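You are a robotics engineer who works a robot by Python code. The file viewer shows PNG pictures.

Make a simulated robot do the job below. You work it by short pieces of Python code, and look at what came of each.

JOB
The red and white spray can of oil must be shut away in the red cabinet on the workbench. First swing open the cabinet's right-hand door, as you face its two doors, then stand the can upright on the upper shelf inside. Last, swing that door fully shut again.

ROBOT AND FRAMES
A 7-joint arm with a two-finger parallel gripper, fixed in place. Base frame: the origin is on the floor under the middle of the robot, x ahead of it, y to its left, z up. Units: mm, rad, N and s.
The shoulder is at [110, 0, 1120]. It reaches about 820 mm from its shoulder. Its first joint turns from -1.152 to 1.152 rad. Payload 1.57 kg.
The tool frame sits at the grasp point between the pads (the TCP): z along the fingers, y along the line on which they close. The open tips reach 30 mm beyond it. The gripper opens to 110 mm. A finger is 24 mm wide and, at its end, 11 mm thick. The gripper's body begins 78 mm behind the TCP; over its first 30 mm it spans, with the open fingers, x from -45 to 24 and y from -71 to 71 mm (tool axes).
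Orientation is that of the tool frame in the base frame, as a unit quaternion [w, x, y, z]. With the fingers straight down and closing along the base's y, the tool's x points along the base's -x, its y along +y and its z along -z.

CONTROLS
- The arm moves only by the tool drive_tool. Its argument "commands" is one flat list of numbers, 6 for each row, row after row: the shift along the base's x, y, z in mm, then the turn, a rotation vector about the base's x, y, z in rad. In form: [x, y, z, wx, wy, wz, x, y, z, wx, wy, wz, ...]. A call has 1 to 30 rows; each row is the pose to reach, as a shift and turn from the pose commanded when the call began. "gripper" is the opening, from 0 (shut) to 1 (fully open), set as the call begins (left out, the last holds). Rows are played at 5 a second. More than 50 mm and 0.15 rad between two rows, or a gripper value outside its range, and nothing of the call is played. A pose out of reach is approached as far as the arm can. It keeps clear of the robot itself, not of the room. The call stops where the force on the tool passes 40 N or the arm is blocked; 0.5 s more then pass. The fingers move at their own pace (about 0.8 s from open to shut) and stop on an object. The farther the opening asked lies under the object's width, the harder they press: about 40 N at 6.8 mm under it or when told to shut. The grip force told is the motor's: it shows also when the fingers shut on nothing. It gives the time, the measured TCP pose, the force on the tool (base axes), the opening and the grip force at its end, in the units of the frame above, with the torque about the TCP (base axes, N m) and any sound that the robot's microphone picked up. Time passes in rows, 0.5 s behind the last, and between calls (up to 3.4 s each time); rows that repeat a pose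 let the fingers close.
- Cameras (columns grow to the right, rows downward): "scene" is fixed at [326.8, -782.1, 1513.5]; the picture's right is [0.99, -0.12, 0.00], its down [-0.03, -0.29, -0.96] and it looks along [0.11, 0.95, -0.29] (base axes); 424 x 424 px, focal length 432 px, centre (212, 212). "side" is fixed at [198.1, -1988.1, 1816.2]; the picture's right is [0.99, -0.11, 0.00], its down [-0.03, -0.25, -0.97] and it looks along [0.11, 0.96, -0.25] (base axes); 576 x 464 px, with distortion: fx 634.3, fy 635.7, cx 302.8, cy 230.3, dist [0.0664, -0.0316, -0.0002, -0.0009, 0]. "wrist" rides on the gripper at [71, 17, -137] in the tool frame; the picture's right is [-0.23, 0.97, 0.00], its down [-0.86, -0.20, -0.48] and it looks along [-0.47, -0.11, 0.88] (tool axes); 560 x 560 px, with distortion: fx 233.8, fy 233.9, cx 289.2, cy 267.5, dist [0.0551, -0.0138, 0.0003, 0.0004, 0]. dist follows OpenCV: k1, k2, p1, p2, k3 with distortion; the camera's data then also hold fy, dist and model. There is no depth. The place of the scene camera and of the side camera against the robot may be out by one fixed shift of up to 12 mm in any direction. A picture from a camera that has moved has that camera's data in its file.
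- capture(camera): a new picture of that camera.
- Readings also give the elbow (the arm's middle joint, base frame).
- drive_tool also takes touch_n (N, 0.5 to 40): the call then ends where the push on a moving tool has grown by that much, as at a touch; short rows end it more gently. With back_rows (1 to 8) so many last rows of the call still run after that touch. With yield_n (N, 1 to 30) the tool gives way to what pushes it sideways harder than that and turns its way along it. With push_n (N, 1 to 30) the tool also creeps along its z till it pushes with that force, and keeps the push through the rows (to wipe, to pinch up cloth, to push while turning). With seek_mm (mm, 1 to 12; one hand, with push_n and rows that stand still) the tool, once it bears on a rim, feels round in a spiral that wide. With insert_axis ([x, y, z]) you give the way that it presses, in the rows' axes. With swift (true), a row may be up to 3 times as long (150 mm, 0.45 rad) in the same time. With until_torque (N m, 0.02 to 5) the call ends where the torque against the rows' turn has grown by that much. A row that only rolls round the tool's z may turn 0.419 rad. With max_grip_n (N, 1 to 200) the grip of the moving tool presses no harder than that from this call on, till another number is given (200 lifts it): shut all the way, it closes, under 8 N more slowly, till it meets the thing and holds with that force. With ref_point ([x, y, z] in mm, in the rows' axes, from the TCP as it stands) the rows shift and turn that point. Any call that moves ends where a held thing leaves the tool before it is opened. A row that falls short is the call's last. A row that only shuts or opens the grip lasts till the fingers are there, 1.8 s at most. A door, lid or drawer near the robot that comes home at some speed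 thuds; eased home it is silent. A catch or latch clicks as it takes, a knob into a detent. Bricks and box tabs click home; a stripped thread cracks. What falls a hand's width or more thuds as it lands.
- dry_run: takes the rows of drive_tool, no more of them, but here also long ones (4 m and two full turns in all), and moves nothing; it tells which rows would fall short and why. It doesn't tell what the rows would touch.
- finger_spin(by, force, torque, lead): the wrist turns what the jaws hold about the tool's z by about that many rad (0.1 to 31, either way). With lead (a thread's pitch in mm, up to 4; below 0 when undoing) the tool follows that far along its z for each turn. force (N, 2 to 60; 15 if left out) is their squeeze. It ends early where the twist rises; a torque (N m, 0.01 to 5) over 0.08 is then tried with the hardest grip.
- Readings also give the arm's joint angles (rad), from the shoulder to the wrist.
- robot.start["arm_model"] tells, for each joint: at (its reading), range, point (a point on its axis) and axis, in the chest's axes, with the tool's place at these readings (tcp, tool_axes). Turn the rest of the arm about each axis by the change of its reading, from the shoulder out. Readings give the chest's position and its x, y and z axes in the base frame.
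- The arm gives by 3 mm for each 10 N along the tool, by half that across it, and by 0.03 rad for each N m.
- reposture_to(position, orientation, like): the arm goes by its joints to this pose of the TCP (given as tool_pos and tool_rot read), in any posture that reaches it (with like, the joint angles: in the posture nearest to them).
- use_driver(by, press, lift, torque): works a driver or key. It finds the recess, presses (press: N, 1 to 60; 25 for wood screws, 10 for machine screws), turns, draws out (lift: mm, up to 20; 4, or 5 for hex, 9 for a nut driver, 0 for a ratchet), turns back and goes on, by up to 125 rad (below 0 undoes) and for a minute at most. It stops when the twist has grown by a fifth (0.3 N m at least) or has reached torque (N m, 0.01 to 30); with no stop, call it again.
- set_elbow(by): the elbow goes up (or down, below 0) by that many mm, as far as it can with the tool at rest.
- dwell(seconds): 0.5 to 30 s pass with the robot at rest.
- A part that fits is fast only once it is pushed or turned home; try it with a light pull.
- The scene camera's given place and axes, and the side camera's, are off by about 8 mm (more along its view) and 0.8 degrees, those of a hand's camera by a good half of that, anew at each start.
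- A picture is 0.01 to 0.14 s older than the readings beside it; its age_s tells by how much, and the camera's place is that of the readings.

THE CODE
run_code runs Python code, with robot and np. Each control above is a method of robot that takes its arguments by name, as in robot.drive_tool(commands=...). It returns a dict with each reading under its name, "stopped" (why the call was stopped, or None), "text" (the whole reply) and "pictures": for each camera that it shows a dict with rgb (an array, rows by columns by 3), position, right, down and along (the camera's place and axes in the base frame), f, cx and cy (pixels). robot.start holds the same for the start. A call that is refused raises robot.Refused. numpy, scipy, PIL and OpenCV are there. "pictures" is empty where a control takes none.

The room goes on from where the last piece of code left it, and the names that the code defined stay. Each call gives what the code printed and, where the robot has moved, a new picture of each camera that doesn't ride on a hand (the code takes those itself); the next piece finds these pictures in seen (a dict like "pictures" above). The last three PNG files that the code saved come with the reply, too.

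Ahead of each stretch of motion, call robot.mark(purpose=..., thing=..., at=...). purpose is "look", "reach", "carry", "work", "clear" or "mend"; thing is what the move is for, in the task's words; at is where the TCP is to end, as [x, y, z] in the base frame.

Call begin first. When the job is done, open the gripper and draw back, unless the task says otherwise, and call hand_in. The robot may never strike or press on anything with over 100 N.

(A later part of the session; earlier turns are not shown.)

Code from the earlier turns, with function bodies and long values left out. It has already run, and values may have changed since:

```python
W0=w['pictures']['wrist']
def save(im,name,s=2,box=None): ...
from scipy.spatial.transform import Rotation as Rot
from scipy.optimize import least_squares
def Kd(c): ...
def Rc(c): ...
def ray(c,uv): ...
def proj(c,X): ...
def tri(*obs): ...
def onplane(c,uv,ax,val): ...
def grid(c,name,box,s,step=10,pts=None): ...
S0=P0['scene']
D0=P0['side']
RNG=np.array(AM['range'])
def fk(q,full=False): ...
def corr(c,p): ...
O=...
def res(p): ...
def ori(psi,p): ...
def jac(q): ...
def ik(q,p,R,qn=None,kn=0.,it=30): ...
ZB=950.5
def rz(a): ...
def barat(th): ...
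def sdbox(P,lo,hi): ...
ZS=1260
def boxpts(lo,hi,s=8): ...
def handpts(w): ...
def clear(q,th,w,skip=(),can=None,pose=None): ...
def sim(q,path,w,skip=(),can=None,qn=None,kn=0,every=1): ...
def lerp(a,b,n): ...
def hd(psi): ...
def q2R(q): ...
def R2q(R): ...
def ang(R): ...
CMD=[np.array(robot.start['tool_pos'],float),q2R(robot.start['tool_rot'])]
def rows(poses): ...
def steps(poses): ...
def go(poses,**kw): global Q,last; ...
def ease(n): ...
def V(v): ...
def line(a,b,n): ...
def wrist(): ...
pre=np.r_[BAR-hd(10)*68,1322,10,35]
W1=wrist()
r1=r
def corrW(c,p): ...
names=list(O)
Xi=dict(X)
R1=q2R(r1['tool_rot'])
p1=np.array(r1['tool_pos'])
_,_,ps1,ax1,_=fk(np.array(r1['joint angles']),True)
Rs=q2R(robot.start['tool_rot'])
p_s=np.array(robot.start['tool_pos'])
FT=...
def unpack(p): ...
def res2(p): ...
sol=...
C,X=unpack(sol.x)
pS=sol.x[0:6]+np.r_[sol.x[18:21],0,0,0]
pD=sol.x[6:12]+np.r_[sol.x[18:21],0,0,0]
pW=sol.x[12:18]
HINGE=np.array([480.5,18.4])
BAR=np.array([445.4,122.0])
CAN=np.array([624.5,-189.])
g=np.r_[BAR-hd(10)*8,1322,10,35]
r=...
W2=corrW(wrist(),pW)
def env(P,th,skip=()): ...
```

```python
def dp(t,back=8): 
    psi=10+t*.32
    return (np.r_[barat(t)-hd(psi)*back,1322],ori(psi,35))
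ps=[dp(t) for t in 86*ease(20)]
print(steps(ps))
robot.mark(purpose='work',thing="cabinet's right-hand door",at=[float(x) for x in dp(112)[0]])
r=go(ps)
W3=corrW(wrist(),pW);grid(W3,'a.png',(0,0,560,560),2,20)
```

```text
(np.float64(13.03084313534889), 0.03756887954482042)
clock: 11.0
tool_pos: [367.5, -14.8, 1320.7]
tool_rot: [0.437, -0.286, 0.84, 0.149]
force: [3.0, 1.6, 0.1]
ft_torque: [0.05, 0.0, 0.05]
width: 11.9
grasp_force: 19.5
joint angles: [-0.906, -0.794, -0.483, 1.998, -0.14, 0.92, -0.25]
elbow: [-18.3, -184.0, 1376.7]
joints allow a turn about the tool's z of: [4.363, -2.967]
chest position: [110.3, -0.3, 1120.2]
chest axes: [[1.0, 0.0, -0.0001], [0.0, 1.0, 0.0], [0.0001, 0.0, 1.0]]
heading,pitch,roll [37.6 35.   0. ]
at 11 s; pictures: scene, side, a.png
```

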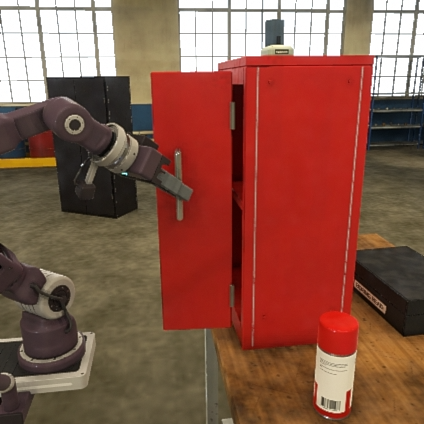

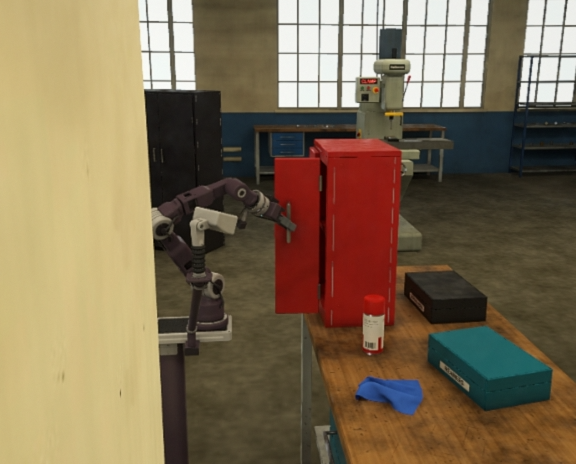

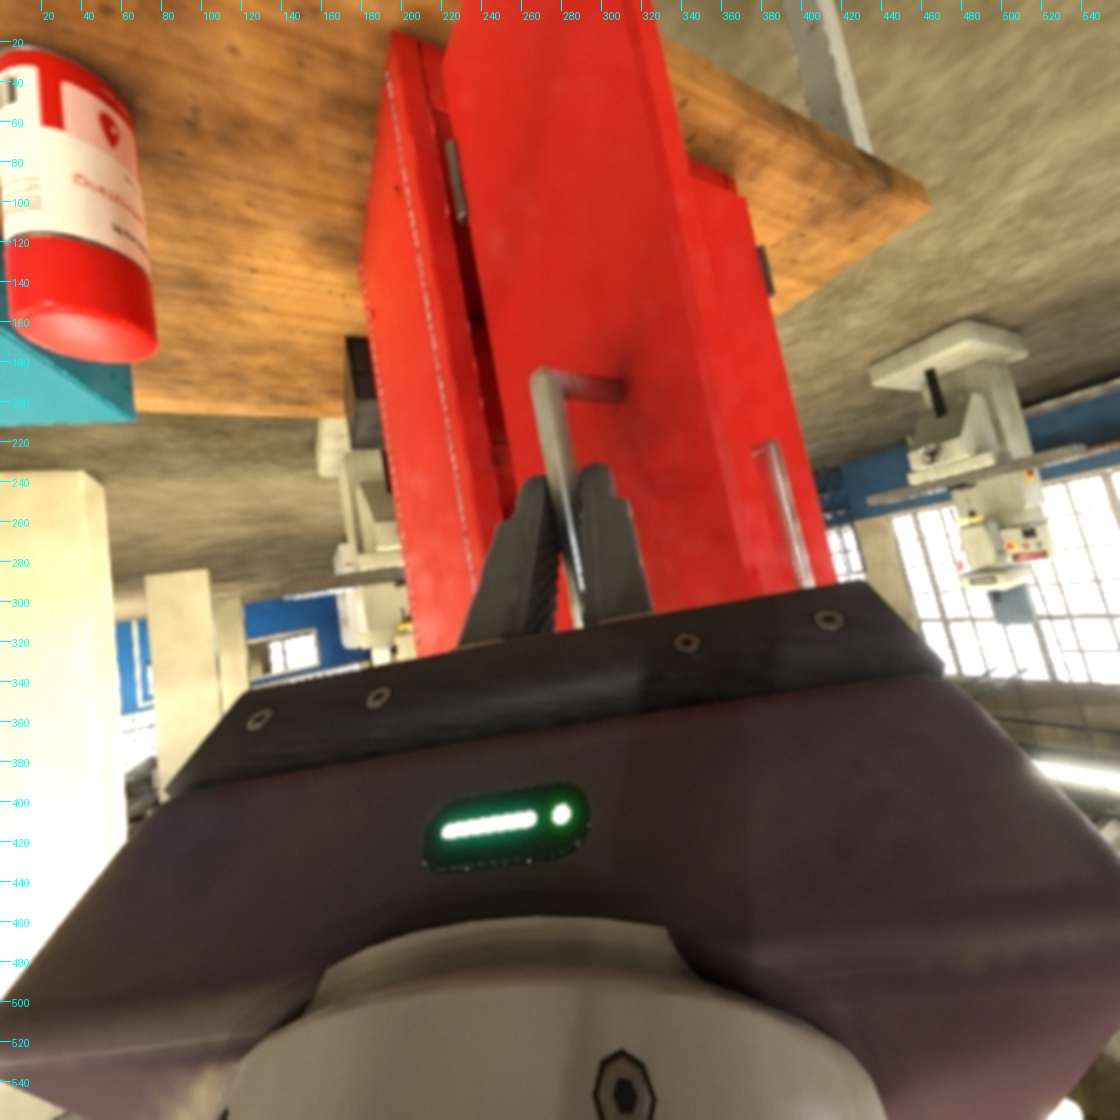

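```python
S3=seen['scene']
ps=[dp(t) for t in np.linspace(86,113,12)[1:]]
r=go(ps,touch_n=8)
W4=corrW(wrist(),pW);grid(W4,'a.png',(0,0,560,560),2,20)
grid(r['pictures']['scene'],'b.png',(130,50,280,350),4)
```

```text
clock: 13.6
tool_pos: [390.7, -59.0, 1321.5]
tool_rot: [0.426, -0.348, 0.815, 0.182]
force: [0.4, 2.1, 2.8]
ft_torque: [0.02, -0.17, 0.11]
width: 11.8
grasp_force: 19.0
joint angles: [-1.026, -0.721, -0.82, 1.758, 0.049, 1.098, -0.689]
elbow: [19.0, -187.1, 1387.3]
joints allow a turn about the tool's z of: [4.538, -2.443]
chest position: [110.2, -0.2, 1120.2]
chest axes: [[1.0, 0.0, 0.0], [0.0, 1.0, -0.0001], [0.0, 0.0001, 1.0]]
heading,pitch,roll [46.2 34.8  0. ]
Traceback (most recent call last):
  File "code14", line 6, in <module>
    grid(r['pictures']['scene'],'b.png',(130,50,280,350),4)
         ~~~~~~~~~~~~~^^^^^^^^^
KeyError: 'scene'
at 14 s; pictures: scene, side, a.png
```

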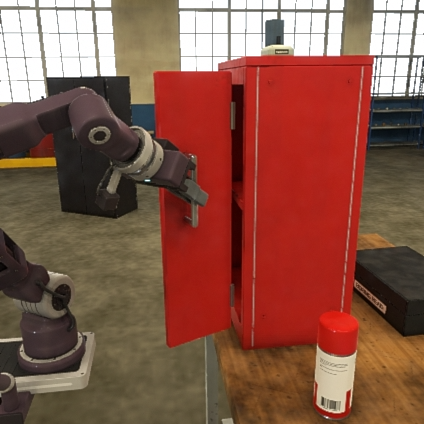

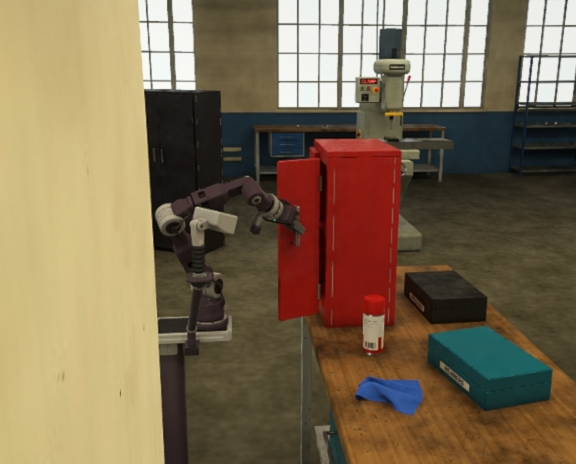

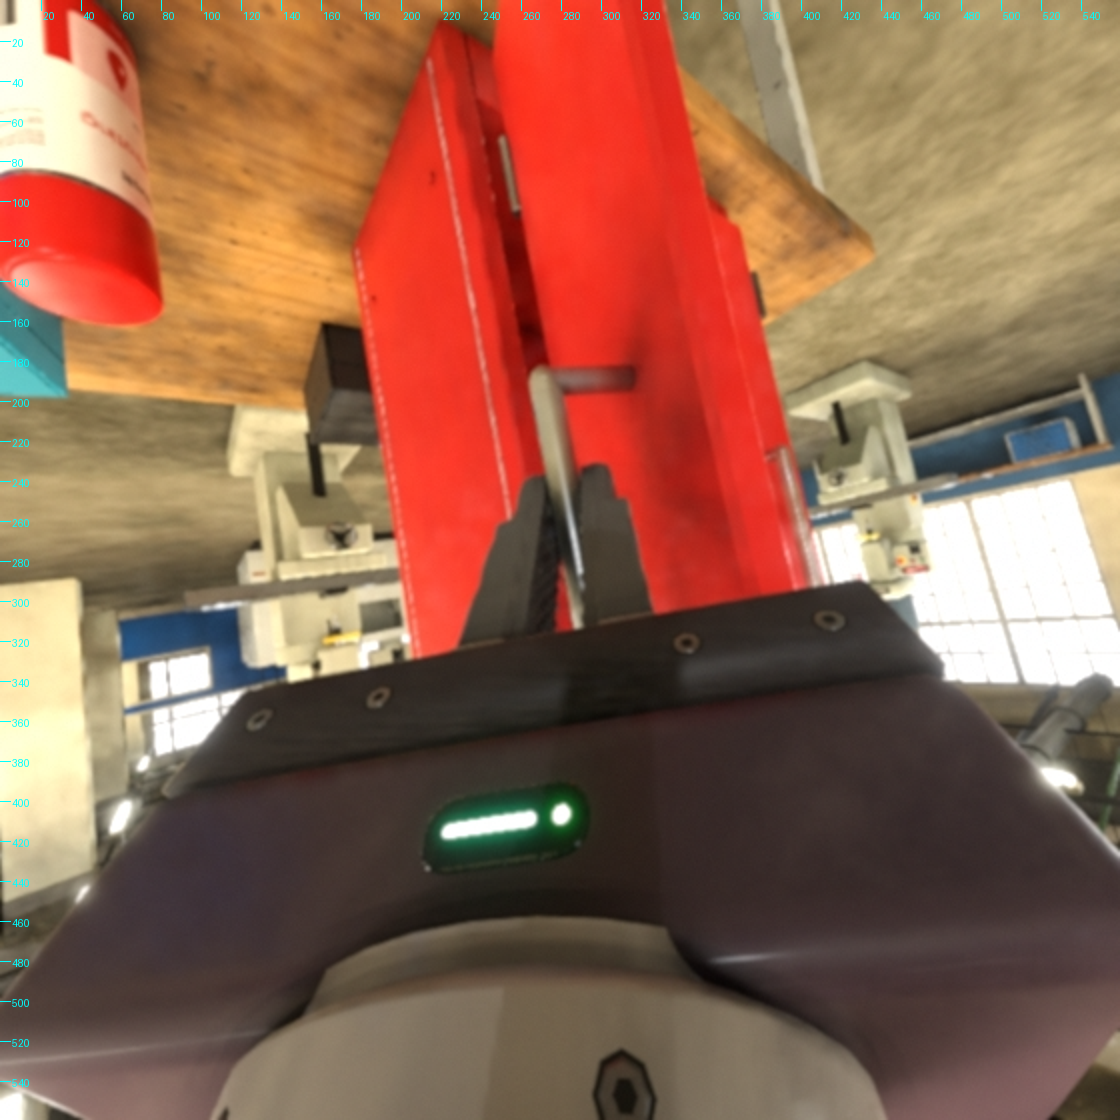

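```python
S4=corr(seen['scene'],pS);D4=corr(seen['side'],pD)
def bright(c,g=0.6):
    d=dict(c);d['rgb']=(255*(np.asarray(c['rgb'])/255.)**g).astype(np.uint8);return d
grid(bright(S4),'a.png',(200,60,280,210),8)
grid(bright(S4),'b.png',(200,200,280,350),8)
grid(bright(D4),'c.png',(270,140,350,335),6)
for uv in ((155,71),(167.5,347.5)):
    o,v=ray(S4,uv);print(o,v)
for t in (110,113,116):
    e=HINGE+rz(t)@(np.array([481.5,168])-HINGE);print(t,e,proj(S4,[[*e,1523.7],[*e,996.5]]))
# gripper body corners in the tool frame
Rt=q2R(last['tool_rot']);pt=np.array(last['tool_pos'])
for uv in ((123,345),(431,290),(84,397),(471,333)):
    o,v=ray(W4,uv);o=Rt.T@(o-pt);v=Rt.T@v
    print(uv,[o+v*(xx-o[0])/v[0] for xx in (22,24)])
```

```text
[ 336.7 -788.9 1507.5] [0. 1. 0.]
[ 336.7 -788.9 1507.5] [ 0.   0.8 -0.6]
110 [339.6 -31.8] [[153.2  70.8]
 [166.3 346.9]]
113 [342.4 -39.1] [[155.   70.7]
 [167.8 348.9]]
116 [345.6 -46.3] [[157.   70.6]
 [169.6 350.9]]
(123, 345) [array([ 22. , -55.5, -78.1]), array([ 24. , -52.6, -80.6])]
(431, 290) [array([ 22. ,  52.6, -78.9]), array([ 24. ,  51.2, -81.3])]
(84, 397) [array([ 22. , -54.3, -97.5]), array([ 24. , -51.5, -99.2])]
(471, 333) [array([ 22. ,  52.3, -97.3]), array([ 24.,  51., -99.])]
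at 14 s; pictures: a.png, b.png, c.png
```

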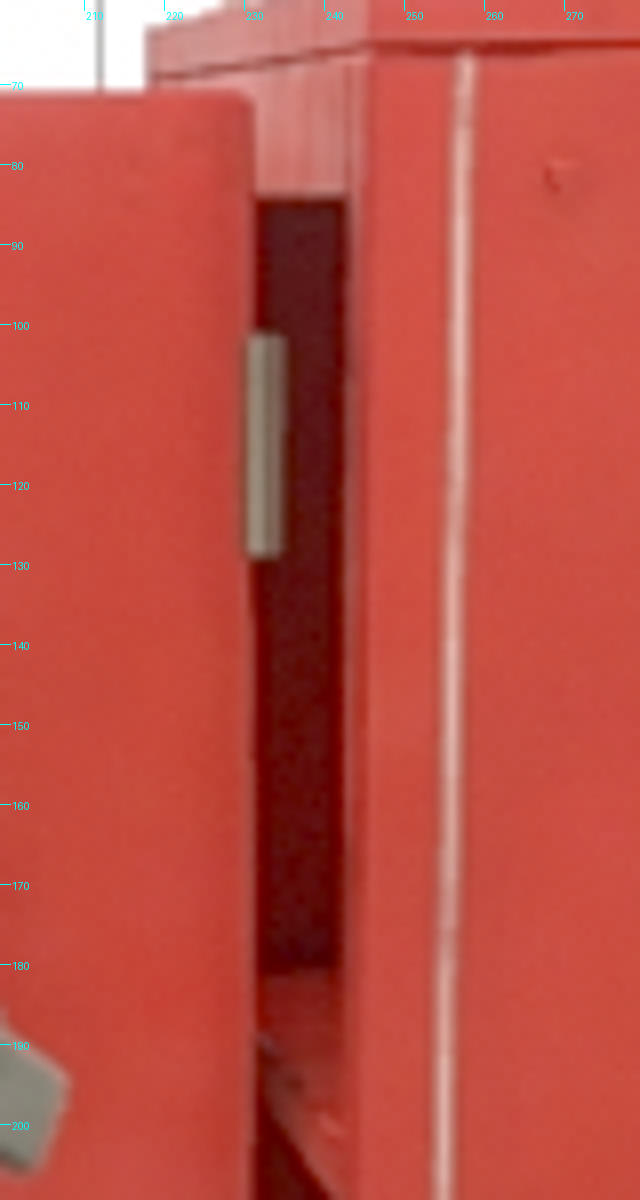

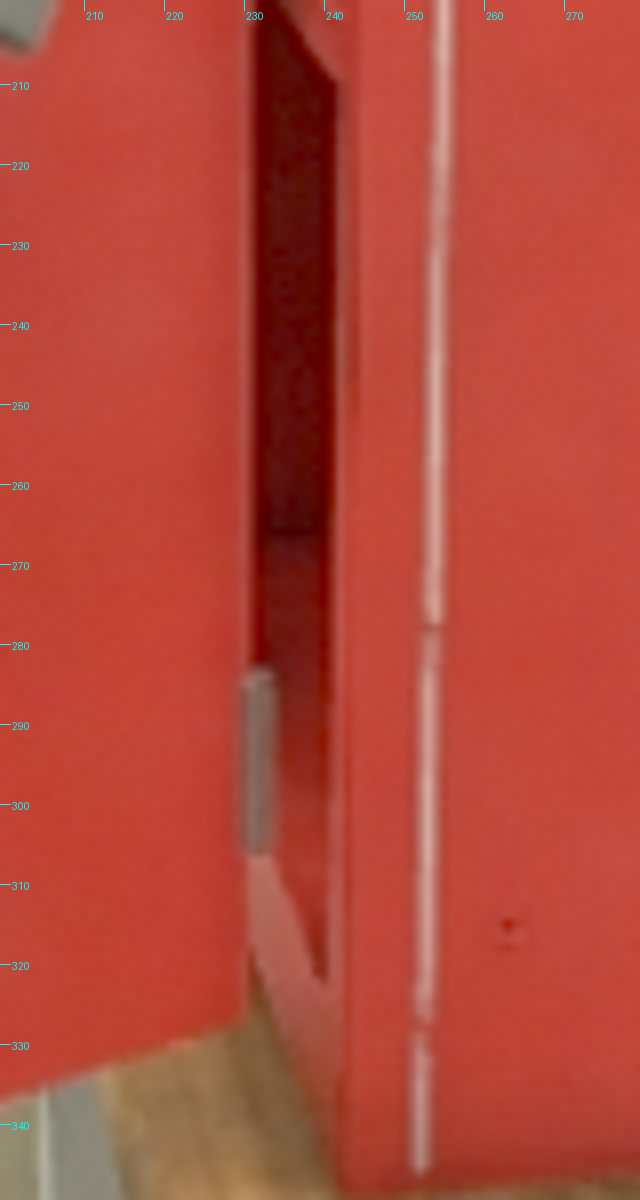

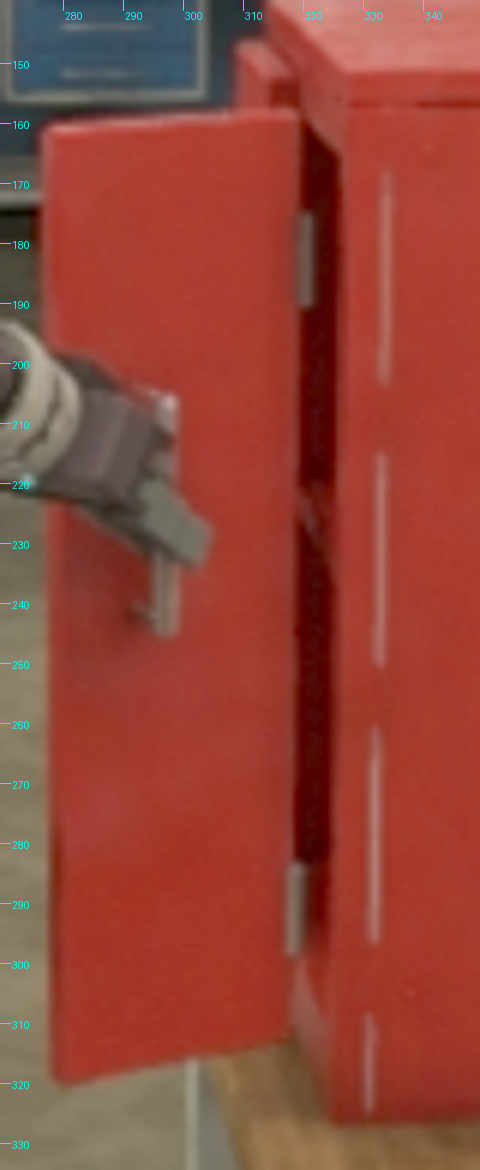

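```python
zs=onplane(S4,(237,180.7),1,320);print('shelf far',zs)
print('floor far',onplane(S4,(236,266),1,320))
print('top rail',onplane(S4,(232,84.3),0,501.5),onplane(S4,(242,84),0,501.5))
print('front edge',onplane(S4,(232,189),2,zs[2]),onplane(S4,(238,196),2,zs[2]),onplane(S4,(242,201.5),2,zs[2]))
print('front lower edge',onplane(S4,(234,199.5),0,505),onplane(S4,(241.5,209.5),0,505))
print('floor front',onplane(S4,(233.5,307),0,501.5),onplane(S4,(240,322.5),0,501.5))
# can fit from its outline
for c,uvs in ((C['S'],((316,360),(355.5,360))),(C['V'],((57,150),(107.7,150)))):
    for uv in uvs:
        o,v=ray(c,uv);n=np.array([-v[1],v[0]]);n/=np.linalg.norm(n);print('radius',(CAN-o[:2])@n)
```

```text
shelf far [ 548.9  320.  1250.9]
floor far [ 547.7  320.  1003.5]
top rail [ 501.5  134.8 1499.4] [ 501.5   29.6 1500.7]
front edge [ 519.6  231.6 1250.9] [ 521.5  162.9 1250.9] [ 521.2  114.8 1250.9]
front lower edge [ 505.   124.4 1253.6] [ 505.    39.6 1255.3]
floor front [501.5 105.1 996.6] [ 501.5   26.2 1002.6]
radius -31.85343750270411
radius 32.24875852081378
radius 31.06302721343047
radius -34.66662010728788
at 14 s; pictures: none, as the robot has not moved
```

```python
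ZS=1251;TH=113
BODY=np.vstack([boxpts((-24,-55,-135),(24,55,-78)),boxpts((-46,-40,-135),(-24,40,-92))])
def env(P,th,skip=()):
    Q=P.copy();Q[:,:2]=(P[:,:2]-HINGE)@rz(th)+HINGE
    E={'doorR':sdbox(Q,(481,20,996),(500,168,1524)),
       'handleR':sdbox(Q,(439,116,1256),(452,128,1389)),
       'postR':np.minimum(sdbox(Q,(440,116,1256),(482,128,1269)),sdbox(Q,(440,116,1377),(482,128,1389))),
       'doorL':sdbox(P,(480,170,996),(500,318,1524)),
       'handleL':sdbox(P,(439,210,1256),(482,222,1389)),
       'wallR':sdbox(P,(501,1,950),(740,21,1549)),
       'top':sdbox(P,(501,1,1499),(740,338,1549)),
       'shelf':sdbox(P,(518,0,ZS-15),(740,338,ZS)),
       'bench':sdbox(P,(445,-1000,900),(1200,750,ZB)),
       'plat':sdbox(P,(-300,-100,960),(200,100,1010)),
       'can':np.maximum(np.linalg.norm(P[:,:2]-CAN,axis=1)-33,P[:,2]-1124)}
    return {k:v for k,v in E.items() if k not in skip}
from scipy.interpolate import PchipInterpolator,CubicSpline
def spl(W,n,e=True,wa=2.5):
    W=np.array(W,float);d=np.linalg.norm(np.diff(W,axis=0)*[1,1,1,wa,wa],axis=1);s=np.r_[0,np.cumsum(d)]
    f=PchipInterpolator(s,W)
    t=np.arange(1,n+1)/n
    if e:
        tt=np.linspace(0,1,1001);v=np.minimum(1,np.minimum(tt,1-tt)/.22+.05);c=np.cumsum(v);c=(c-c[0])/(c[-1]-c[0]);t=np.interp(t,tt,c)
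    return f(t*s[-1])
cur=np.r_[CMD[0],ang(CMD[1])[:2]];print(cur)
for psi,pit in ((10,15),(-10,15),(25,15)):
    print('=====',psi,pit)
    back=cur-np.r_[hd(cur[3])*45,0,0,0]
    pc=np.r_[CAN-hd(psi)*100,1062,psi,pit]
    Wp=[cur,back,[385,-150,1280,35,33],[460,-205,1160,(psi+25)/2,24],pc]
    q=sim(Q,[(*V(v),TH) for v in spl(Wp,24)],30,every=3)
    q=sim(q,[(*V(np.r_[CAN-hd(psi)*d,1062,psi,pit]),TH) for d in (70,40,10)],100,every=3)
```

```text
[ 393.3  -60.2 1322.    46.2   35. ]
===== 10 15
0 [ 390.1  -62.4 1322. ] th 113 e 0.0 [-1.02 -0.72 -0.82  1.75  0.05  1.11 -0.69] elb [  18. -189. 1385.] [(3, 'fing-doorR'), (6, 'fing-handleR')]
3 [ 363.7  -86.4 1322. ] th 113 e 0.0 [-0.96 -0.79 -0.8   1.73  0.03  1.2  -0.7 ] elb [  -2. -196. 1371.] [(12, 'fing-handleR'), (15, 'fing-doorR')]
6 [ 374.8 -133.3 1298.4] th 113 e 0.0 [-0.95 -0.83 -0.91  1.77 -0.03  1.12 -0.73] elb [ -10. -204. 1360.] [(33, 'fing-handleR'), (41, 'fing-postR')]
9 [ 399.1 -167.6 1256.1] th 113 e 0.0 [-0.93 -0.85 -1.04  1.91 -0.08  0.87 -0.76] elb [ -16. -209. 1354.] [(68, 'upper-plat'), (69, 'fing-handleR')]
12 [ 429.2 -193.9 1207.8] th 113 e 0.0 [-0.99 -0.87 -1.21  2.06 -0.12  0.56 -0.79] elb [  -7. -224. 1344.] [(68, 'upper-plat'), (110, 'fing-handleR')]
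15 [ 461.7 -205.1 1157.4] th 113 e 6.8 [-1.1  -0.9  -1.41  2.2  -0.16  0.22 -0.83] elb [  15. -245. 1332.] [(68, 'upper-plat'), (100, 'fing-can')]
18 [ 495.1 -206.1 1107. ] th 113 e 84.6 [-1.1  -0.97 -1.62  2.32 -0.2  -0.14 -0.88] elb [   7. -260. 1309.] [(68, 'upper-plat'), (121, 'fing-can')]
21 [ 520.3 -206.4 1070.3] th 113 e 135.0 [-1.1  -1.14 -1.68  2.33  0.01 -0.31 -1.23] elb [  -6. -286. 1258.] [(68, 'upper-plat'), (100, 'fing-bench')]
23 [ 526.  -206.4 1062. ] th 113 e 140.6 [-1.1  -1.23 -1.65  2.3   0.17 -0.32 -1.44] elb [ -11. -295. 1232.] [(68, 'upper-plat'), (92, 'fing-bench')]
0 [ 555.6 -201.2 1062. ] th 113 e 182.5 [-1.1  -1.25 -1.64  2.27  0.27 -0.37 -1.54] elb [ -12. -297. 1224.] [(68, 'upper-plat'), (92, 'fing-bench')]
2 [ 614.7 -190.7 1062. ] th 113 e 262.8 [-1.1  -1.34 -1.58  2.22  0.47 -0.49 -1.75] elb [ -15. -304. 1198.] [(68, 'upper-plat'), (92, 'fing-bench')]
===== -10 15
0 [ 389.9  -62.5 1322. ] th 113 e 0.0 [-1.02 -0.72 -0.82  1.75  0.05  1.11 -0.69] elb [  18. -189. 1384.] [(3, 'fing-doorR'), (6, 'fing-handleR')]
3 [ 363.2  -87.7 1322. ] th 113 e 0.0 [-0.96 -0.79 -0.8   1.73  0.03  1.2  -0.71] elb [  -3. -197. 1370.] [(13, 'fing-handleR'), (16, 'fing-doorR')]
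6 [ 376.6 -136.7 1295. ] th 113 e 0.0 [-0.95 -0.83 -0.92  1.78 -0.03  1.11 -0.74] elb [ -11. -206. 1359.] [(36, 'fing-handleR'), (41, 'fing-postR')]
9 [ 401.8 -170.5 1251.7] th 113 e 0.0 [-0.91 -0.83 -1.04  1.95 -0.07  0.81 -0.75] elb [ -19. -204. 1357.] [(68, 'upper-plat'), (74, 'fing-handleR')]
12 [ 432.1 -196.  1203.3] th 113 e 0.0 [-0.94 -0.8  -1.21  2.14 -0.09  0.41 -0.75] elb [  -9. -204. 1361.] [(68, 'upper-plat'), (104, 'body-handleR')]
15 [ 463.9 -204.9 1153.9] th 113 e 0.0 [-1.09 -0.74 -1.44  2.33 -0.05 -0.07 -0.77] elb [  31. -212. 1371.] [(68, 'upper-plat'), (97, 'fing-can')]
18 [ 496.4 -194.4 1105.1] th 113 e 123.8 [-1.1  -0.89 -1.54  2.5   0.33 -0.62 -1.16] elb [  15. -246. 1331.] [(68, 'upper-plat'), (121, 'cam-plat')]
21 [ 520.6 -176.7 1069.9] th 113 e 260.3 [-1.1  -1.35 -1.37  2.55  0.51 -1.24 -1.53] elb [ -15. -303. 1201.] [(68, 'upper-plat'), (126, 'cam-plat')]
23 [ 526.  -171.6 1062. ] th 113 e 310.7 [-1.1  -1.45 -1.32  2.55  0.51 -1.42 -1.57] elb [ -18. -309. 1169.] [(68, 'upper-plat'), (125, 'wrist-plat')]
0 [ 555.6 -176.8 1062. ] th 113 e 351.3 [-1.1  -1.45 -1.33  2.55  0.51 -1.5  -1.55] elb [ -18. -309. 1168.] [(68, 'upper-plat'), (124, 'wrist-plat')]
2 [ 614.7 -187.3 1062. ] th 113 e 480.1 [-1.1  -1.44 -1.33  2.55  0.52 -1.82 -1.43] elb [ -18. -308. 1169.] [(68, 'upper-plat'), (125, 'wrist-plat')]
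===== 25 15
0 [ 390.1  -62.4 1322. ] th 113 e 0.0 [-1.02 -0.72 -0.82  1.75  0.05  1.11 -0.69] elb [  18. -189. 1385.] [(3, 'fing-doorR'), (6, 'fing-handleR')]
3 [ 363.7  -86.5 1322. ] th 113 e 0.0 [-0.96 -0.79 -0.8   1.73  0.03  1.2  -0.7 ] elb [  -2. -196. 1371.] [(12, 'fing-handleR'), (15, 'fing-doorR')]
6 [ 374.9 -133.5 1298.2] th 113 e 0.0 [-0.94 -0.82 -0.9   1.77 -0.03  1.11 -0.73] elb [ -11. -203. 1361.] [(33, 'fing-handleR'), (41, 'fing-postR')]
9 [ 399.6 -166.7 1254.9] th 113 e 0.0 [-0.95 -0.86 -1.04  1.91 -0.08  0.88 -0.77] elb [ -14. -213. 1351.] [(68, 'fing-handleR'), (68, 'upper-plat')]
12 [ 430.8 -189.5 1204.4] th 113 e 0.0 [-1.03 -0.91 -1.22  2.03 -0.13  0.61 -0.82] elb [  -2. -236. 1334.] [(68, 'upper-plat'), (108, 'fing-handleR')]
15 [ 464.6 -207.2 1153.4] th 113 e 32.1 [-1.1  -1.03 -1.4   2.09 -0.23  0.41 -0.88] elb [   4. -266. 1299.] [(68, 'upper-plat'), (114, 'fing-can')]
18 [ 500.4 -221.8 1104.4] th 113 e 89.3 [-1.1  -1.22 -1.52  2.11 -0.47  0.28 -0.81] elb [ -10. -293. 1238.] [(68, 'upper-plat'), (131, 'fing-can')]
21 [ 527.6 -229.8 1069.7] th 113 e 124.8 [-1.1  -1.37 -1.58  2.11 -0.73  0.21 -0.7 ] elb [ -16. -306. 1185.] [(68, 'upper-plat'), (100, 'fing-bench')]
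23 [ 533.9 -231.3 1062. ] th 113 e 131.0 [-1.1  -1.43 -1.59  2.11 -0.88  0.21 -0.6 ] elb [ -18. -309. 1167.] [(68, 'upper-plat'), (92, 'fing-bench')]
0 [ 561.1 -218.6 1062. ] th 113 e 172.0 [-1.1  -1.35 -1.67  2.14 -0.91  0.07 -0.53] elb [ -16. -305. 1192.] [(68, 'upper-plat'), (92, 'fing-bench')]
2 [ 615.4 -193.2 1062. ] th 113 e 262.8 [-1.1  -1.18 -1.81  2.19 -0.68 -0.18 -0.65] elb [ -10. -291. 1242.] [(68, 'upper-plat'), (92, 'fing-bench')]
at 14 s; pictures: none, as the robot has not moved
```

```python
rng=np.random.default_rng(0)
def sols(p,R,n=60):
    out=[]
    for i in range(n):
        q,e=ik(rng.uniform(RNG[:,0],RNG[:,1])*.9,p,R,it=120)
        if e<.5 and all(np.abs(q-o).max()>.3 for o in out): out.append(q)
    return out
def margin(q): return float(np.minimum(q-RNG[:,0],RNG[:,1]-q).min())
def f2(q): return np.array2string(np.array(q),precision=2,floatmode='fixed')
for psi,pit in ((0,15),(25,15),(0,30)):
    print('== grasp',psi,pit)
    p=np.r_[CAN-hd(psi)*10,1062];R=ori(psi,pit)
    for q in sorted(sols(p,R),key=lambda q:q[0]):
        print(f2(q),round(margin(q),2),fk(q,True)[2][3].round(),clear(q,TH,100,skip=('can',))[:2])
print('== place')
for q in sorted(sols(np.array([565,103,1362.]),ori(0,15)),key=lambda q:q[0]):
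    print(f2(q),round(margin(q),2),fk(q,True)[2][3].round(),clear(q,TH,80,skip=('can',))[:2])
```

```text
== grasp 0 15
[-0.16  1.19 -1.36  2.05  2.55  1.69 -1.97] 0.31 [ 424.   24. 1241.] [(-49, 'fore-doorR'), (-44, 'elbow-doorR')]
[-0.11  2.04 -1.87  2.13  0.17 -1.95  1.99] 0.02 [415.   9. 976.] [(-47, 'elbow-doorR'), (-32, 'upper-doorR')]
[-0.06  0.99 -0.80  2.26 -0.52 -1.55  0.61] 0.31 [ 402.   -1. 1290.] [(-57, 'elbow-doorR'), (-49, 'upper-doorR')]
[ 0.18  0.82 -0.72  2.02  2.36  1.33 -2.46] 0.5 [ 363.  -65. 1334.] [(-34, 'elbow-handleR'), (-26, 'elbow-doorR')]
[ 0.23  0.78 -0.34  2.26 -0.54 -1.31  0.28] 0.31 [ 355.  -68. 1342.] [(-31, 'elbow-doorR'), (-24, 'elbow-handleR')]
[ 0.62  0.73 -0.10  2.01  2.33  1.06 -2.80] 0.2 [ 308. -145. 1352.] [(43, 'elbow-doorR'), (45, 'cam-bench')]
[ 0.78  0.73  0.41  2.24 -0.43 -1.00 -0.16] 0.32 [ 290. -163. 1355.] [(45, 'cam-bench'), (65, 'elbow-doorR')]
[ 1.10  0.85  0.87  2.21 -0.25 -0.82 -0.54] 0.02 [ 249. -225. 1330.] [(45, 'cam-bench'), (68, 'upper-plat')]
== grasp 25 15
[ 0.11  1.21 -1.05  1.94 -0.89 -1.99  0.72] 0.02 [ 425.  -59. 1226.] [(-31, 'upper-doorR'), (-29, 'elbow-handleR')]
[ 0.16  1.17 -1.19  1.63  2.29  1.91 -2.09] 0.1 [ 416.  -75. 1241.] [(-28, 'elbow-handleR'), (-27, 'elbow-postR')]
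[ 0.26  1.01 -0.74  1.96 -1.08 -1.72  0.54] 0.29 [ 390.  -94. 1284.] [(-30, 'elbow-handleR'), (-29, 'elbow-postR')]
[ 0.42  0.93 -0.61  1.59  1.93  1.52 -2.32] 0.49 [ 362. -131. 1303.] [(10, 'elbow-handleR'), (15, 'elbow-postR')]
[ 0.54  0.86 -0.29  1.97 -1.22 -1.39  0.41] 0.58 [ 339. -146. 1321.] [(32, 'elbow-handleR'), (42, 'elbow-doorR')]
[ 0.77  0.85 -0.01  1.58  1.67  1.15 -2.41] 0.34 [ 304. -190. 1321.] [(45, 'cam-bench'), (68, 'upper-plat')]
[ 0.81  0.83  0.10  1.97 -1.30 -1.12  0.32] 0.3 [ 295. -191. 1328.] [(45, 'cam-bench'), (68, 'upper-plat')]
[ 1.05  0.87  0.46  1.97 -1.36 -0.88  0.26] 0.07 [ 256. -231. 1319.] [(45, 'cam-bench'), (68, 'upper-plat')]
[ 1.10  0.92  0.54  1.58  1.40  0.80 -2.39] 0.02 [ 251. -245. 1305.] [(45, 'cam-bench'), (68, 'upper-plat')]
== grasp 0 30
[-0.27  1.40 -1.51  2.17 -0.68 -1.77  1.28] 0.24 [ 437.   62. 1175.] [(-46, 'fore-doorR'), (-13, 'elbow-doorR')]
[-0.20  1.69 -1.76  2.14 -0.48 -1.99  1.60] 0.02 [ 443.   42. 1086.] [(-48, 'fore-doorR'), (-37, 'elbow-doorR')]
[-0.15  0.88 -0.96  2.19 -0.81 -1.24  0.81] 0.38 [ 380.   19. 1322.] [(-49, 'fore-doorR'), (-43, 'fore-handleR')]
[-0.10  0.87 -1.11  1.88  2.10  1.19 -1.99] 0.69 [ 375.    3. 1329.] [(-49, 'fore-doorR'), (-48, 'elbow-doorR')]
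[ 0.17  0.65 -0.41  2.18 -0.74 -0.89  0.49] 0.39 [ 327.  -49. 1374.] [(-48, 'elbow-doorR'), (-24, 'upper-doorR')]
[ 0.33  0.63 -0.41  1.87  2.01  0.78 -2.28] 0.7 [ 313.  -80. 1378.] [(-19, 'elbow-doorR'), (8, 'upper-doorR')]
[ 0.65  0.59  0.28  2.14 -0.50 -0.60  0.07] 0.42 [ 280. -121. 1386.] [(34, 'elbow-doorR'), (41, 'fore-handleR')]
[ 0.85  0.64  0.31  1.87  2.08  0.46 -2.62] 0.27 [ 263. -161. 1375.] [(68, 'upper-plat'), (75, 'elbow-doorR')]
[ 0.90  0.64  0.64  2.10 -0.25 -0.46 -0.28] 0.21 [ 257. -161. 1378.] [(51, 'fore-handleR'), (52, 'fore-postR')]
[ 1.09  2.04  2.26  2.18 -2.37  1.56  0.57] 0.02 [ 270. -264.  984.] [(11, 'upper-plat'), (83, 'fore-doorR')]
[ 1.10  0.73  0.95  2.02  0.18 -0.34 -0.80] 0.02 [ 238. -201. 1360.] [(65, 'fore-handleR'), (66, 'fore-postR')]
[ 1.10  2.01  2.48  1.89  0.90 -1.51 -2.90] 0.02 [ 268. -272.  998.] [(18, 'upper-plat'), (86, 'fing-bench')]
== place
[-1.10  1.25 -2.48  2.07 -1.15 -1.53  2.13] 0.02 [ 268.  271. 1245.] [(11, 'fing-doorL'), (12, 'body-doorL')]
[-1.09 -0.11 -0.64  2.08 -1.89  0.48  1.98] 0.02 [ 117.  -22. 1457.] [(11, 'fing-doorL'), (12, 'body-doorL')]
[-1.04 -0.07 -0.64  1.71  1.98 -0.45 -1.95] 0.07 [ 122.  -11. 1457.] [(11, 'fing-doorL'), (12, 'body-doorL')]
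[-0.65 -0.09 -0.25  2.08 -1.91  0.41  2.02] 0.47 [ 110.   -9. 1458.] [(11, 'fing-doorL'), (12, 'body-doorL')]
[-0.34 -0.06 -0.00  1.72  2.08 -0.38 -2.02] 0.78 [ 116.    2. 1458.] [(11, 'fing-doorL'), (12, 'body-doorL')]
[-0.22 -0.09  0.13  2.08 -1.94  0.36  2.07] 0.49 [ 105.    2. 1458.] [(11, 'fing-doorL'), (12, 'body-doorL')]
[ 0.27 -0.08  0.54  1.73  2.21 -0.31 -2.12] 0.65 [ 110.   14. 1457.] [(11, 'fing-doorL'), (12, 'body-doorL')]
[ 0.39  1.11  2.51  1.75  0.83 -1.99 -2.21] 0.02 [ 385.  -98. 1290.] [(-45, 'fore-doorR'), (-36, 'fore-handleR')]
[ 0.43  1.11  2.29  2.05 -2.21  1.99  1.33] 0.02 [ 386. -104. 1285.] [(-49, 'fore-doorR'), (-30, 'fore-handleR')]
[ 0.64 -0.16  0.82  2.06 -2.16  0.17  2.33] 0.48 [  93.   37. 1455.] [(11, 'fing-doorL'), (12, 'body-doorL')]
[ 0.71 -0.14  0.86  1.78  2.52 -0.20 -2.39] 0.35 [ 102.   34. 1456.] [(11, 'fing-doorL'), (12, 'body-doorL')]
[ 0.82 -0.18  0.90  1.84  2.84 -0.12 -2.69] 0.02 [  97.   45. 1454.] [(11, 'fing-doorL'), (12, 'body-doorL')]
[ 0.85 -0.20  0.91  1.98 -2.73  0.01  2.90] 0.1 [  91.   53. 1453.] [(11, 'fing-doorL'), (12, 'body-doorL')]
[ 1.08  0.45  1.97  2.08 -1.88  1.02  1.76] 0.04 [ 198. -110. 1427.] [(11, 'fing-doorL'), (12, 'body-doorL')]
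[ 1.10  0.36  1.94  1.69  1.58 -0.90 -1.80] 0.02 [ 183.  -87. 1438.] [(11, 'fing-doorL'), (12, 'body-doorL')]
at 14 s; pictures: none, as the robot has not moved
```

```python
import time
def jline(qa,qb,th,w,n=14,can=None,skip=()):
    cs=[];P=[]
    for s in np.linspace(0,1,n):
        q=qa+(qb-qa)*s;cs.append(clear(q,th,w,skip,can)[0]);P.append(fk(q)[0])
    P=np.array(P);L=np.linalg.norm(np.diff(P,axis=0),axis=1).sum()
    return min(cs),L,P
def track(q,poses):
    qs=[];em=0
    for p,R in poses:
        q,e=ik(q,p,R);qs.append(q);em=max(em,e)
    return np.array(qs),em
def fam(p,R,qs,j1):
    q=np.array(qs,float);
    for i in range(40):
        qn=q.copy();qn[0]=j1
        q,e=ik(q,p,R,qn,.8,it=3)
    return ik(q,p,R)
t0=time.time()
PG={}
for psi in (0,15,30):
    for j1 in (.75,.95):
        p=np.r_[CAN-hd(psi)*105,1085];q,e=fam(p,ori(psi,30),[.85,.6,.3,2.1,-.6,-.6,0],j1)
        PG[psi,j1]=q;print(psi,f2(q),round(e,1),clear(q,TH,110)[:2])
back=cur-np.r_[hd(cur[3])*45,0,0,0]
out=[]
for E in ([360,-170,1310,40,40],[350,-220,1300,30,45],[380,-250,1280,20,45],[320,-220,1280,30,60],[400,-280,1300,0,40],[350,-280,1260,10,60],[330,-140,1320,45,40]):
    qs,em=track(Q,[V(v) for v in spl([cur,back,E],14)])
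    print(E,f2(qs[-1]),round(em,1))
    for k,qb in PG.items():
        c,L,P=jline(qs[-1],qb,TH,60,n=12);print('   ',k,c,round(L),P[:,0].max().round(),P[:,1].min().round(),P[:,2].max().round())
print(time.time()-t0)
```

```text
0 [ 0.75  0.39  0.16  2.47 -0.71 -0.78  0.17] 0.0 [(58, 'fing-can'), (66, 'elbow-doorR')]
0 [ 0.95  0.40  0.42  2.46 -0.63 -0.70  0.06] 0.0 [(58, 'fing-can'), (67, 'fore-doorR')]
15 [ 0.75  0.51 -0.16  2.25 -1.38 -1.00  0.46] 0.0 [(58, 'fing-can'), (64, 'elbow-doorR')]
15 [ 0.95  0.50  0.10  2.25 -1.38 -0.88  0.43] 0.0 [(58, 'fing-can'), (68, 'upper-plat')]
30 [ 0.75  0.68 -0.33  1.90 -1.72 -1.29  0.62] 0.0 [(58, 'fing-can'), (68, 'upper-plat')]
30 [ 0.95  0.67 -0.04  1.90 -1.81 -1.12  0.65] 0.0 [(58, 'fing-can'), (68, 'upper-plat')]
[360, -170, 1310, 40, 40] [-1.01 -0.80 -0.95  1.57 -0.10  1.36 -0.73] 0.0
    (0, 0.75) (7, 'fore-doorR') 396 535.0 -202.0 1349.0
    (0, 0.95) (-4, 'fore-doorR') 401 534.0 -196.0 1354.0
    (15, 0.75) (24, 'fing-can') 520 557.0 -265.0 1389.0
    (15, 0.95) (26, 'fing-can') 515 554.0 -262.0 1391.0
    (30, 0.75) (12, 'fing-can') 706 604.0 -287.0 1466.0
    (30, 0.95) (13, 'fing-can') 706 605.0 -279.0 1466.0
[350, -220, 1300, 30, 45] [-0.95 -0.76 -1.02  1.52 -0.18  1.38 -0.70] 0.0
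    (0, 0.75) (17, 'fore-doorR') 411 533.0 -222.0 1350.0
    (0, 0.95) (5, 'fore-doorR') 417 532.0 -220.0 1356.0
    (15, 0.75) (27, 'fing-can') 534 553.0 -290.0 1394.0
    (15, 0.95) (29, 'fing-can') 530 550.0 -281.0 1396.0
    (30, 0.75) (17, 'fing-can') 723 599.0 -318.0 1471.0
    (30, 0.95) (18, 'fing-can') 724 599.0 -307.0 1471.0
[380, -250, 1280, 20, 45] [-0.98 -0.72 -1.14  1.57 -0.22  1.19 -0.64] 0.0
    (0, 0.75) (24, 'fore-doorR') 397 531.0 -252.0 1342.0
    (0, 0.95) (15, 'fore-doorR') 404 531.0 -250.0 1348.0
    (15, 0.75) (29, 'fing-can') 519 551.0 -305.0 1388.0
    (15, 0.95) (31, 'fing-can') 517 548.0 -295.0 1389.0
    (30, 0.75) (18, 'fing-can') 709 596.0 -334.0 1463.0
    (30, 0.95) (19, 'fing-can') 709 597.0 -325.0 1461.0
[320, -220, 1280, 30, 60] [-0.93 -0.67 -1.02  1.53 -0.26  1.53 -0.68] 0.0
    (0, 0.75) (15, 'fore-doorR') 397 528.0 -225.0 1320.0
    (0, 0.95) (4, 'fore-doorR') 397 527.0 -220.0 1324.0
    (15, 0.75) (30, 'fing-can') 526 549.0 -300.0 1366.0
    (15, 0.95) (32, 'fing-can') 520 546.0 -293.0 1367.0
    (30, 0.75) (20, 'fing-can') 710 597.0 -326.0 1442.0
    (30, 0.95) (22, 'fing-can') 710 597.0 -317.0 1442.0
[400, -280, 1300, 0, 40] [-0.83 -0.56 -1.17  1.65 -0.17  0.90 -0.46] 0.0
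    (0, 0.75) (29, 'fing-can') 360 529.0 -280.0 1337.0
    (0, 0.95) (27, 'fore-doorR') 365 528.0 -280.0 1339.0
    (15, 0.75) (31, 'fing-can') 466 547.0 -321.0 1376.0
    (15, 0.95) (33, 'fing-can') 460 544.0 -312.0 1374.0
    (30, 0.75) (21, 'fing-can') 638 593.0 -345.0 1444.0
    (30, 0.95) (22, 'fing-can') 632 593.0 -337.0 1442.0
[350, -280, 1260, 10, 60] [-0.98 -0.59 -1.26  1.53 -0.31  1.32 -0.53] 0.0
    (0, 0.75) (29, 'fore-doorR') 396 528.0 -282.0 1319.0
    (0, 0.95) (21, 'fore-doorR') 398 527.0 -280.0 1323.0
    (15, 0.75) (32, 'fing-can') 525 546.0 -332.0 1369.0
    (15, 0.95) (34, 'fing-can') 520 543.0 -324.0 1369.0
    (30, 0.75) (23, 'fing-can') 712 593.0 -360.0 1445.0
    (30, 0.95) (25, 'fing-can') 711 593.0 -352.0 1443.0
[330, -140, 1320, 45, 40] [-0.94 -0.82 -0.83  1.60 -0.05  1.43 -0.73] 0.0
    (0, 0.75) (2, 'fore-doorR') 409 533.0 -200.0 1342.0
    (0, 0.95) (-8, 'fore-doorR') 408 531.0 -193.0 1347.0
    (15, 0.75) (24, 'fing-can') 529 556.0 -262.0 1380.0
    (15, 0.95) (26, 'fing-can') 521 553.0 -259.0 1382.0
    (30, 0.75) (11, 'fing-can') 707 604.0 -279.0 1456.0
    (30, 0.95) (13, 'fing-can') 704 605.0 -278.0 1456.0
5.348375558853149
at 14 s; pictures: none, as the robot has not moved
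```

```python
ZG=1045
def canoff(pit): return ori(0,pit).T@np.array([10,0,ZB-ZG])
def carry(q,W,n=40,show=False,pit=30):
    vs=spl(W,n);qs,em=track(q,[V(v) for v in vs])
    cs=[clear(qq,TH,65,skip=('can',)+(('bench',) if i<6 else ()),can=canoff(pit)) for i,qq in enumerate(qs)]
    if show:
        for i in range(0,n,3): print(i,vs[i],f2(qs[i]),fk(qs[i],True)[2][3].round(),cs[i][:2])
    return qs,em,min(c[0] for c in cs),min(margin(x) for x in qs),np.abs(np.diff(qs,axis=0)).max()
for key in ((0,.95),(15,.95),(15,.75)):
    psi=key[0]
    gp=np.r_[CAN-hd(psi)*10,ZG,psi,30]
    qs,em=track(PG[key],[V(v) for v in line(np.r_[CAN-hd(psi)*105,1085,psi,30],gp,5)]);qg=qs[-1]
    print('====',key,f2(qg),clear(qg,TH,110,skip=('can',))[:2])
    W=[gp,gp+[-10,-3,50,0,0],[480,-205,1230,10,30],[340,-150,1350,25,30],[255,-40,1378,30,30],[300,70,1378,15,30],[400,103,1378,0,30]]
    qs,em,c,m,dq=carry(qg,W,show=True);print(em,c,m,dq,f2(qs[-1]))
```

```text
==== (0, 0.95) [ 0.71  0.64  0.37  2.14 -0.42 -0.60 -0.05] [(45, 'elbow-doorR'), (47, 'fore-handleR')]
0 [ 614.2 -189.2 1047.9    0.    30. ] [ 0.72  0.63  0.37  2.14 -0.43 -0.60 -0.04] [ 282. -137. 1377.] [(45, 'elbow-doorR'), (47, 'fore-handleR')]
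3 [ 610.1 -190.6 1073.9    0.    30. ] [ 0.76  0.56  0.40  2.14 -0.47 -0.53  0.02] [ 263. -130. 1392.] [(45, 'fore-handleR'), (46, 'fore-postR')]
6 [ 593.5 -194.1 1118.8    0.4   30. ] [ 0.89  0.44  0.51  2.16 -0.63 -0.44  0.17] [ 224. -121. 1414.] [(50, 'fore-handleR'), (50, 'fore-postR')]
9 [ 544.9 -200.8 1173.4    4.1   30. ] [ 1.10  0.27  0.47  2.23 -1.27 -0.56  0.70] [ 172.  -94. 1439.] [(68, 'upper-plat'), (94, 'fore-doorR')]
12 [ 485.5 -205.  1224.8    9.5   30. ] [ 1.10  0.11  0.14  2.19 -1.74 -0.90  1.02] [ 143.  -56. 1451.] [(68, 'upper-plat'), (100, 'body-handleR')]
15 [ 430.9 -196.2 1278.2   15.3   30. ] [ 1.10  0.01 -0.09  2.07 -1.99 -1.23  1.16] [ 123.  -29. 1456.] [(68, 'upper-plat'), (90, 'fing-handleR')]
18 [ 375.4 -171.4 1327.8   21.7   30. ] [ 1.10 -0.07 -0.26  1.95 -2.13 -1.54  1.23] [ 106.   -7. 1458.] [(57, 'fing-handleR'), (68, 'upper-plat')]
21 [ 322.8 -137.4 1356.9   26.2   30. ] [ 1.10 -0.16 -0.39  1.90 -2.22 -1.77  1.23] [  89.   20. 1456.] [(46, 'fing-doorR'), (61, 'held-doorR')]
24 [ 267.4  -76.9 1374.6   29.4   30. ] [ 1.10 -0.33 -0.48  1.94 -2.33 -1.95  1.24] [  60.   70. 1447.] [(41, 'held-doorR'), (57, 'fing-doorR')]
27 [ 259.6   -8.4 1378.    28.2   30. ] [ 1.10 -0.55 -0.40  2.04 -2.32 -1.91  1.42] [  31.  131. 1421.] [(28, 'fing-doorR'), (37, 'held-doorR')]
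30 [ 292.1   61.8 1378.    17.1   30. ] [ 1.10 -0.82 -0.15  2.12 -2.20 -1.66  1.82] [   3.  200. 1370.] [(47, 'fing-doorR'), (60, 'held-doorR')]
33 [ 338.3   91.3 1378.     8.1   30. ] [ 1.10 -0.90  0.10  2.10 -2.13 -1.41  2.10] [   0.  220. 1351.] [(53, 'fing-doorR'), (68, 'body-doorR')]
36 [ 381.4  101.7 1378.     2.3   30. ] [ 1.10 -0.88  0.29  2.05 -2.13 -1.21  2.28] [   7.  219. 1355.] [(44, 'fing-doorR'), (59, 'held-doorR')]
39 [ 400.  103. 1378.   -0.   30.] [ 1.10 -0.85  0.37  2.03 -2.14 -1.13  2.36] [  11.  214. 1361.] [(37, 'fing-doorR'), (53, 'fing-doorL')]
0.08370440951652831 (24, 'fing-doorR') 0.020000000000000018 0.2608213640522379 [ 1.10 -0.85  0.37  2.03 -2.14 -1.13  2.36]
==== (15, 0.95) [ 0.74  0.69  0.16  2.06 -1.12 -0.74  0.36] [(58, 'elbow-doorR'), (68, 'upper-plat')]
0 [ 614.6 -191.8 1047.8   15.    30. ] [ 0.74  0.68  0.17  2.06 -1.13 -0.74  0.37] [ 286. -154. 1364.] [(58, 'elbow-doorR'), (68, 'upper-plat')]
3 [ 610.4 -193.3 1073.8   15.    30. ] [ 0.77  0.62  0.18  2.06 -1.21 -0.72  0.46] [ 270. -147. 1378.] [(60, 'elbow-doorR'), (68, 'upper-plat')]
6 [ 593.8 -196.4 1118.8   14.7   30. ] [ 0.82  0.50  0.18  2.07 -1.36 -0.72  0.64] [ 240. -133. 1402.] [(68, 'upper-plat'), (69, 'elbow-doorR')]
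9 [ 544.7 -201.8 1173.7   12.1   30. ] [ 0.92  0.31  0.15  2.15 -1.54 -0.78  0.83] [ 190.  -99. 1433.] [(68, 'upper-plat'), (95, 'elbow-doorR')]
12 [ 484.9 -205.  1225.4   10.    30. ] [ 1.04  0.12  0.07  2.18 -1.75 -0.92  1.02] [ 145.  -56. 1451.] [(68, 'upper-plat'), (101, 'body-handleR')]
15 [ 430.3 -196.  1278.8   13.5   30. ] [ 1.10 -0.01 -0.08  2.09 -1.98 -1.20  1.18] [ 120.  -23. 1457.] [(68, 'upper-plat'), (89, 'fing-handleR')]
18 [ 374.9 -171.1 1328.2   21.1   30. ] [ 1.10 -0.07 -0.26  1.95 -2.13 -1.54  1.23] [ 105.   -4. 1458.] [(57, 'fing-handleR'), (68, 'upper-plat')]
21 [ 322.4 -137.1 1357.1   26.2   30. ] [ 1.10 -0.16 -0.39  1.90 -2.22 -1.78  1.23] [  88.   20. 1456.] [(46, 'fing-doorR'), (61, 'held-doorR')]
24 [ 267.1  -76.6 1374.7   29.4   30. ] [ 1.10 -0.33 -0.48  1.94 -2.33 -1.95  1.24] [  60.   70. 1447.] [(41, 'held-doorR'), (57, 'fing-doorR')]
27 [ 259.7   -8.1 1378.    28.1   30. ] [ 1.10 -0.55 -0.40  2.04 -2.31 -1.91  1.42] [  31.  132. 1421.] [(28, 'fing-doorR'), (37, 'held-doorR')]
30 [ 292.2   61.9 1378.    17.1   30. ] [ 1.10 -0.82 -0.14  2.12 -2.20 -1.66  1.82] [   3.  200. 1370.] [(47, 'fing-doorR'), (60, 'held-doorR')]
33 [ 338.4   91.4 1378.     8.1   30. ] [ 1.10 -0.90  0.10  2.10 -2.13 -1.41  2.10] [   0.  220. 1351.] [(53, 'fing-doorR'), (68, 'body-doorR')]
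36 [ 381.4  101.8 1378.     2.3   30. ] [ 1.10 -0.88  0.29  2.05 -2.13 -1.21  2.28] [   7.  219. 1355.] [(44, 'fing-doorR'), (59, 'held-doorR')]
39 [ 400.  103. 1378.   -0.   30.] [ 1.10 -0.85  0.37  2.03 -2.14 -1.13  2.36] [  11.  214. 1361.] [(37, 'fing-doorR'), (53, 'fing-doorL')]
0.07848287589919588 (24, 'fing-doorR') 0.020000000000000018 0.1412800122144533 [ 1.10 -0.85  0.37  2.03 -2.14 -1.13  2.36]
==== (15, 0.75) [ 0.57  0.69 -0.08  2.06 -1.13 -0.88  0.43] [(27, 'elbow-doorR'), (41, 'elbow-handleR')]
0 [ 614.6 -191.8 1047.8   15.    30. ] [ 0.57  0.69 -0.08  2.06 -1.14 -0.88  0.44] [ 306. -128. 1363.] [(27, 'elbow-doorR'), (42, 'elbow-handleR')]
3 [ 610.4 -193.3 1073.8   15.    30. ] [ 0.58  0.62 -0.08  2.06 -1.21 -0.86  0.53] [ 291. -122. 1378.] [(28, 'elbow-doorR'), (53, 'elbow-handleR')]
6 [ 593.8 -196.4 1118.8   14.7   30. ] [ 0.62  0.50 -0.09  2.07 -1.35 -0.85  0.67] [ 260. -110. 1402.] [(39, 'elbow-doorR'), (67, 'upper-doorR')]
9 [ 544.7 -201.8 1173.7   12.1   30. ] [ 0.69  0.31 -0.14  2.15 -1.52 -0.87  0.83] [ 206.  -84. 1433.] [(68, 'upper-plat'), (74, 'elbow-doorR')]
12 [ 484.9 -205.  1225.4   10.    30. ] [ 0.78  0.12 -0.22  2.18 -1.73 -0.96  1.01] [ 153.  -50. 1451.] [(68, 'upper-plat'), (101, 'body-handleR')]
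15 [ 430.3 -196.  1278.8   13.5   30. ] [ 0.87 -0.01 -0.30  2.09 -1.98 -1.20  1.18] [ 119.  -24. 1457.] [(68, 'upper-plat'), (89, 'fing-handleR')]
18 [ 374.9 -171.1 1328.2   21.1   30. ] [ 0.95 -0.08 -0.39  1.95 -2.14 -1.52  1.24] [ 101.   -5. 1458.] [(57, 'fing-handleR'), (68, 'upper-plat')]
21 [ 322.4 -137.1 1357.1   26.2   30. ] [ 1.00 -0.16 -0.47  1.90 -2.23 -1.76  1.24] [  83.   19. 1456.] [(46, 'fing-doorR'), (61, 'held-doorR')]
24 [ 267.1  -76.6 1374.7   29.4   30. ] [ 1.03 -0.34 -0.52  1.94 -2.33 -1.92  1.27] [  53.   69. 1446.] [(41, 'held-doorR'), (57, 'fing-doorR')]
27 [ 259.7   -8.1 1378.    28.1   30. ] [ 1.08 -0.55 -0.40  2.04 -2.32 -1.90  1.42] [  29.  131. 1420.] [(28, 'fing-doorR'), (37, 'held-doorR')]
30 [ 292.2   61.9 1378.    17.1   30. ] [ 1.10 -0.82 -0.14  2.12 -2.20 -1.66  1.82] [   3.  200. 1370.] [(47, 'fing-doorR'), (60, 'held-doorR')]
33 [ 338.4   91.4 1378.     8.1   30. ] [ 1.10 -0.90  0.10  2.10 -2.13 -1.41  2.10] [   0.  220. 1351.] [(53, 'fing-doorR'), (68, 'body-doorR')]
36 [ 381.4  101.8 1378.     2.3   30. ] [ 1.10 -0.88  0.29  2.05 -2.13 -1.21  2.28] [   7.  219. 1355.] [(44, 'fing-doorR'), (59, 'held-doorR')]
39 [ 400.  103. 1378.   -0.   30.] [ 1.10 -0.85  0.37  2.03 -2.14 -1.13  2.36] [  11.  214. 1361.] [(37, 'fing-doorR'), (53, 'fing-doorL')]
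0.0552672950436672 (24, 'fing-doorR') 0.020000000000000018 0.14127149665718575 [ 1.10 -0.85  0.37  2.03 -2.14 -1.13  2.36]
at 14 s; pictures: none, as the robot has not moved
```

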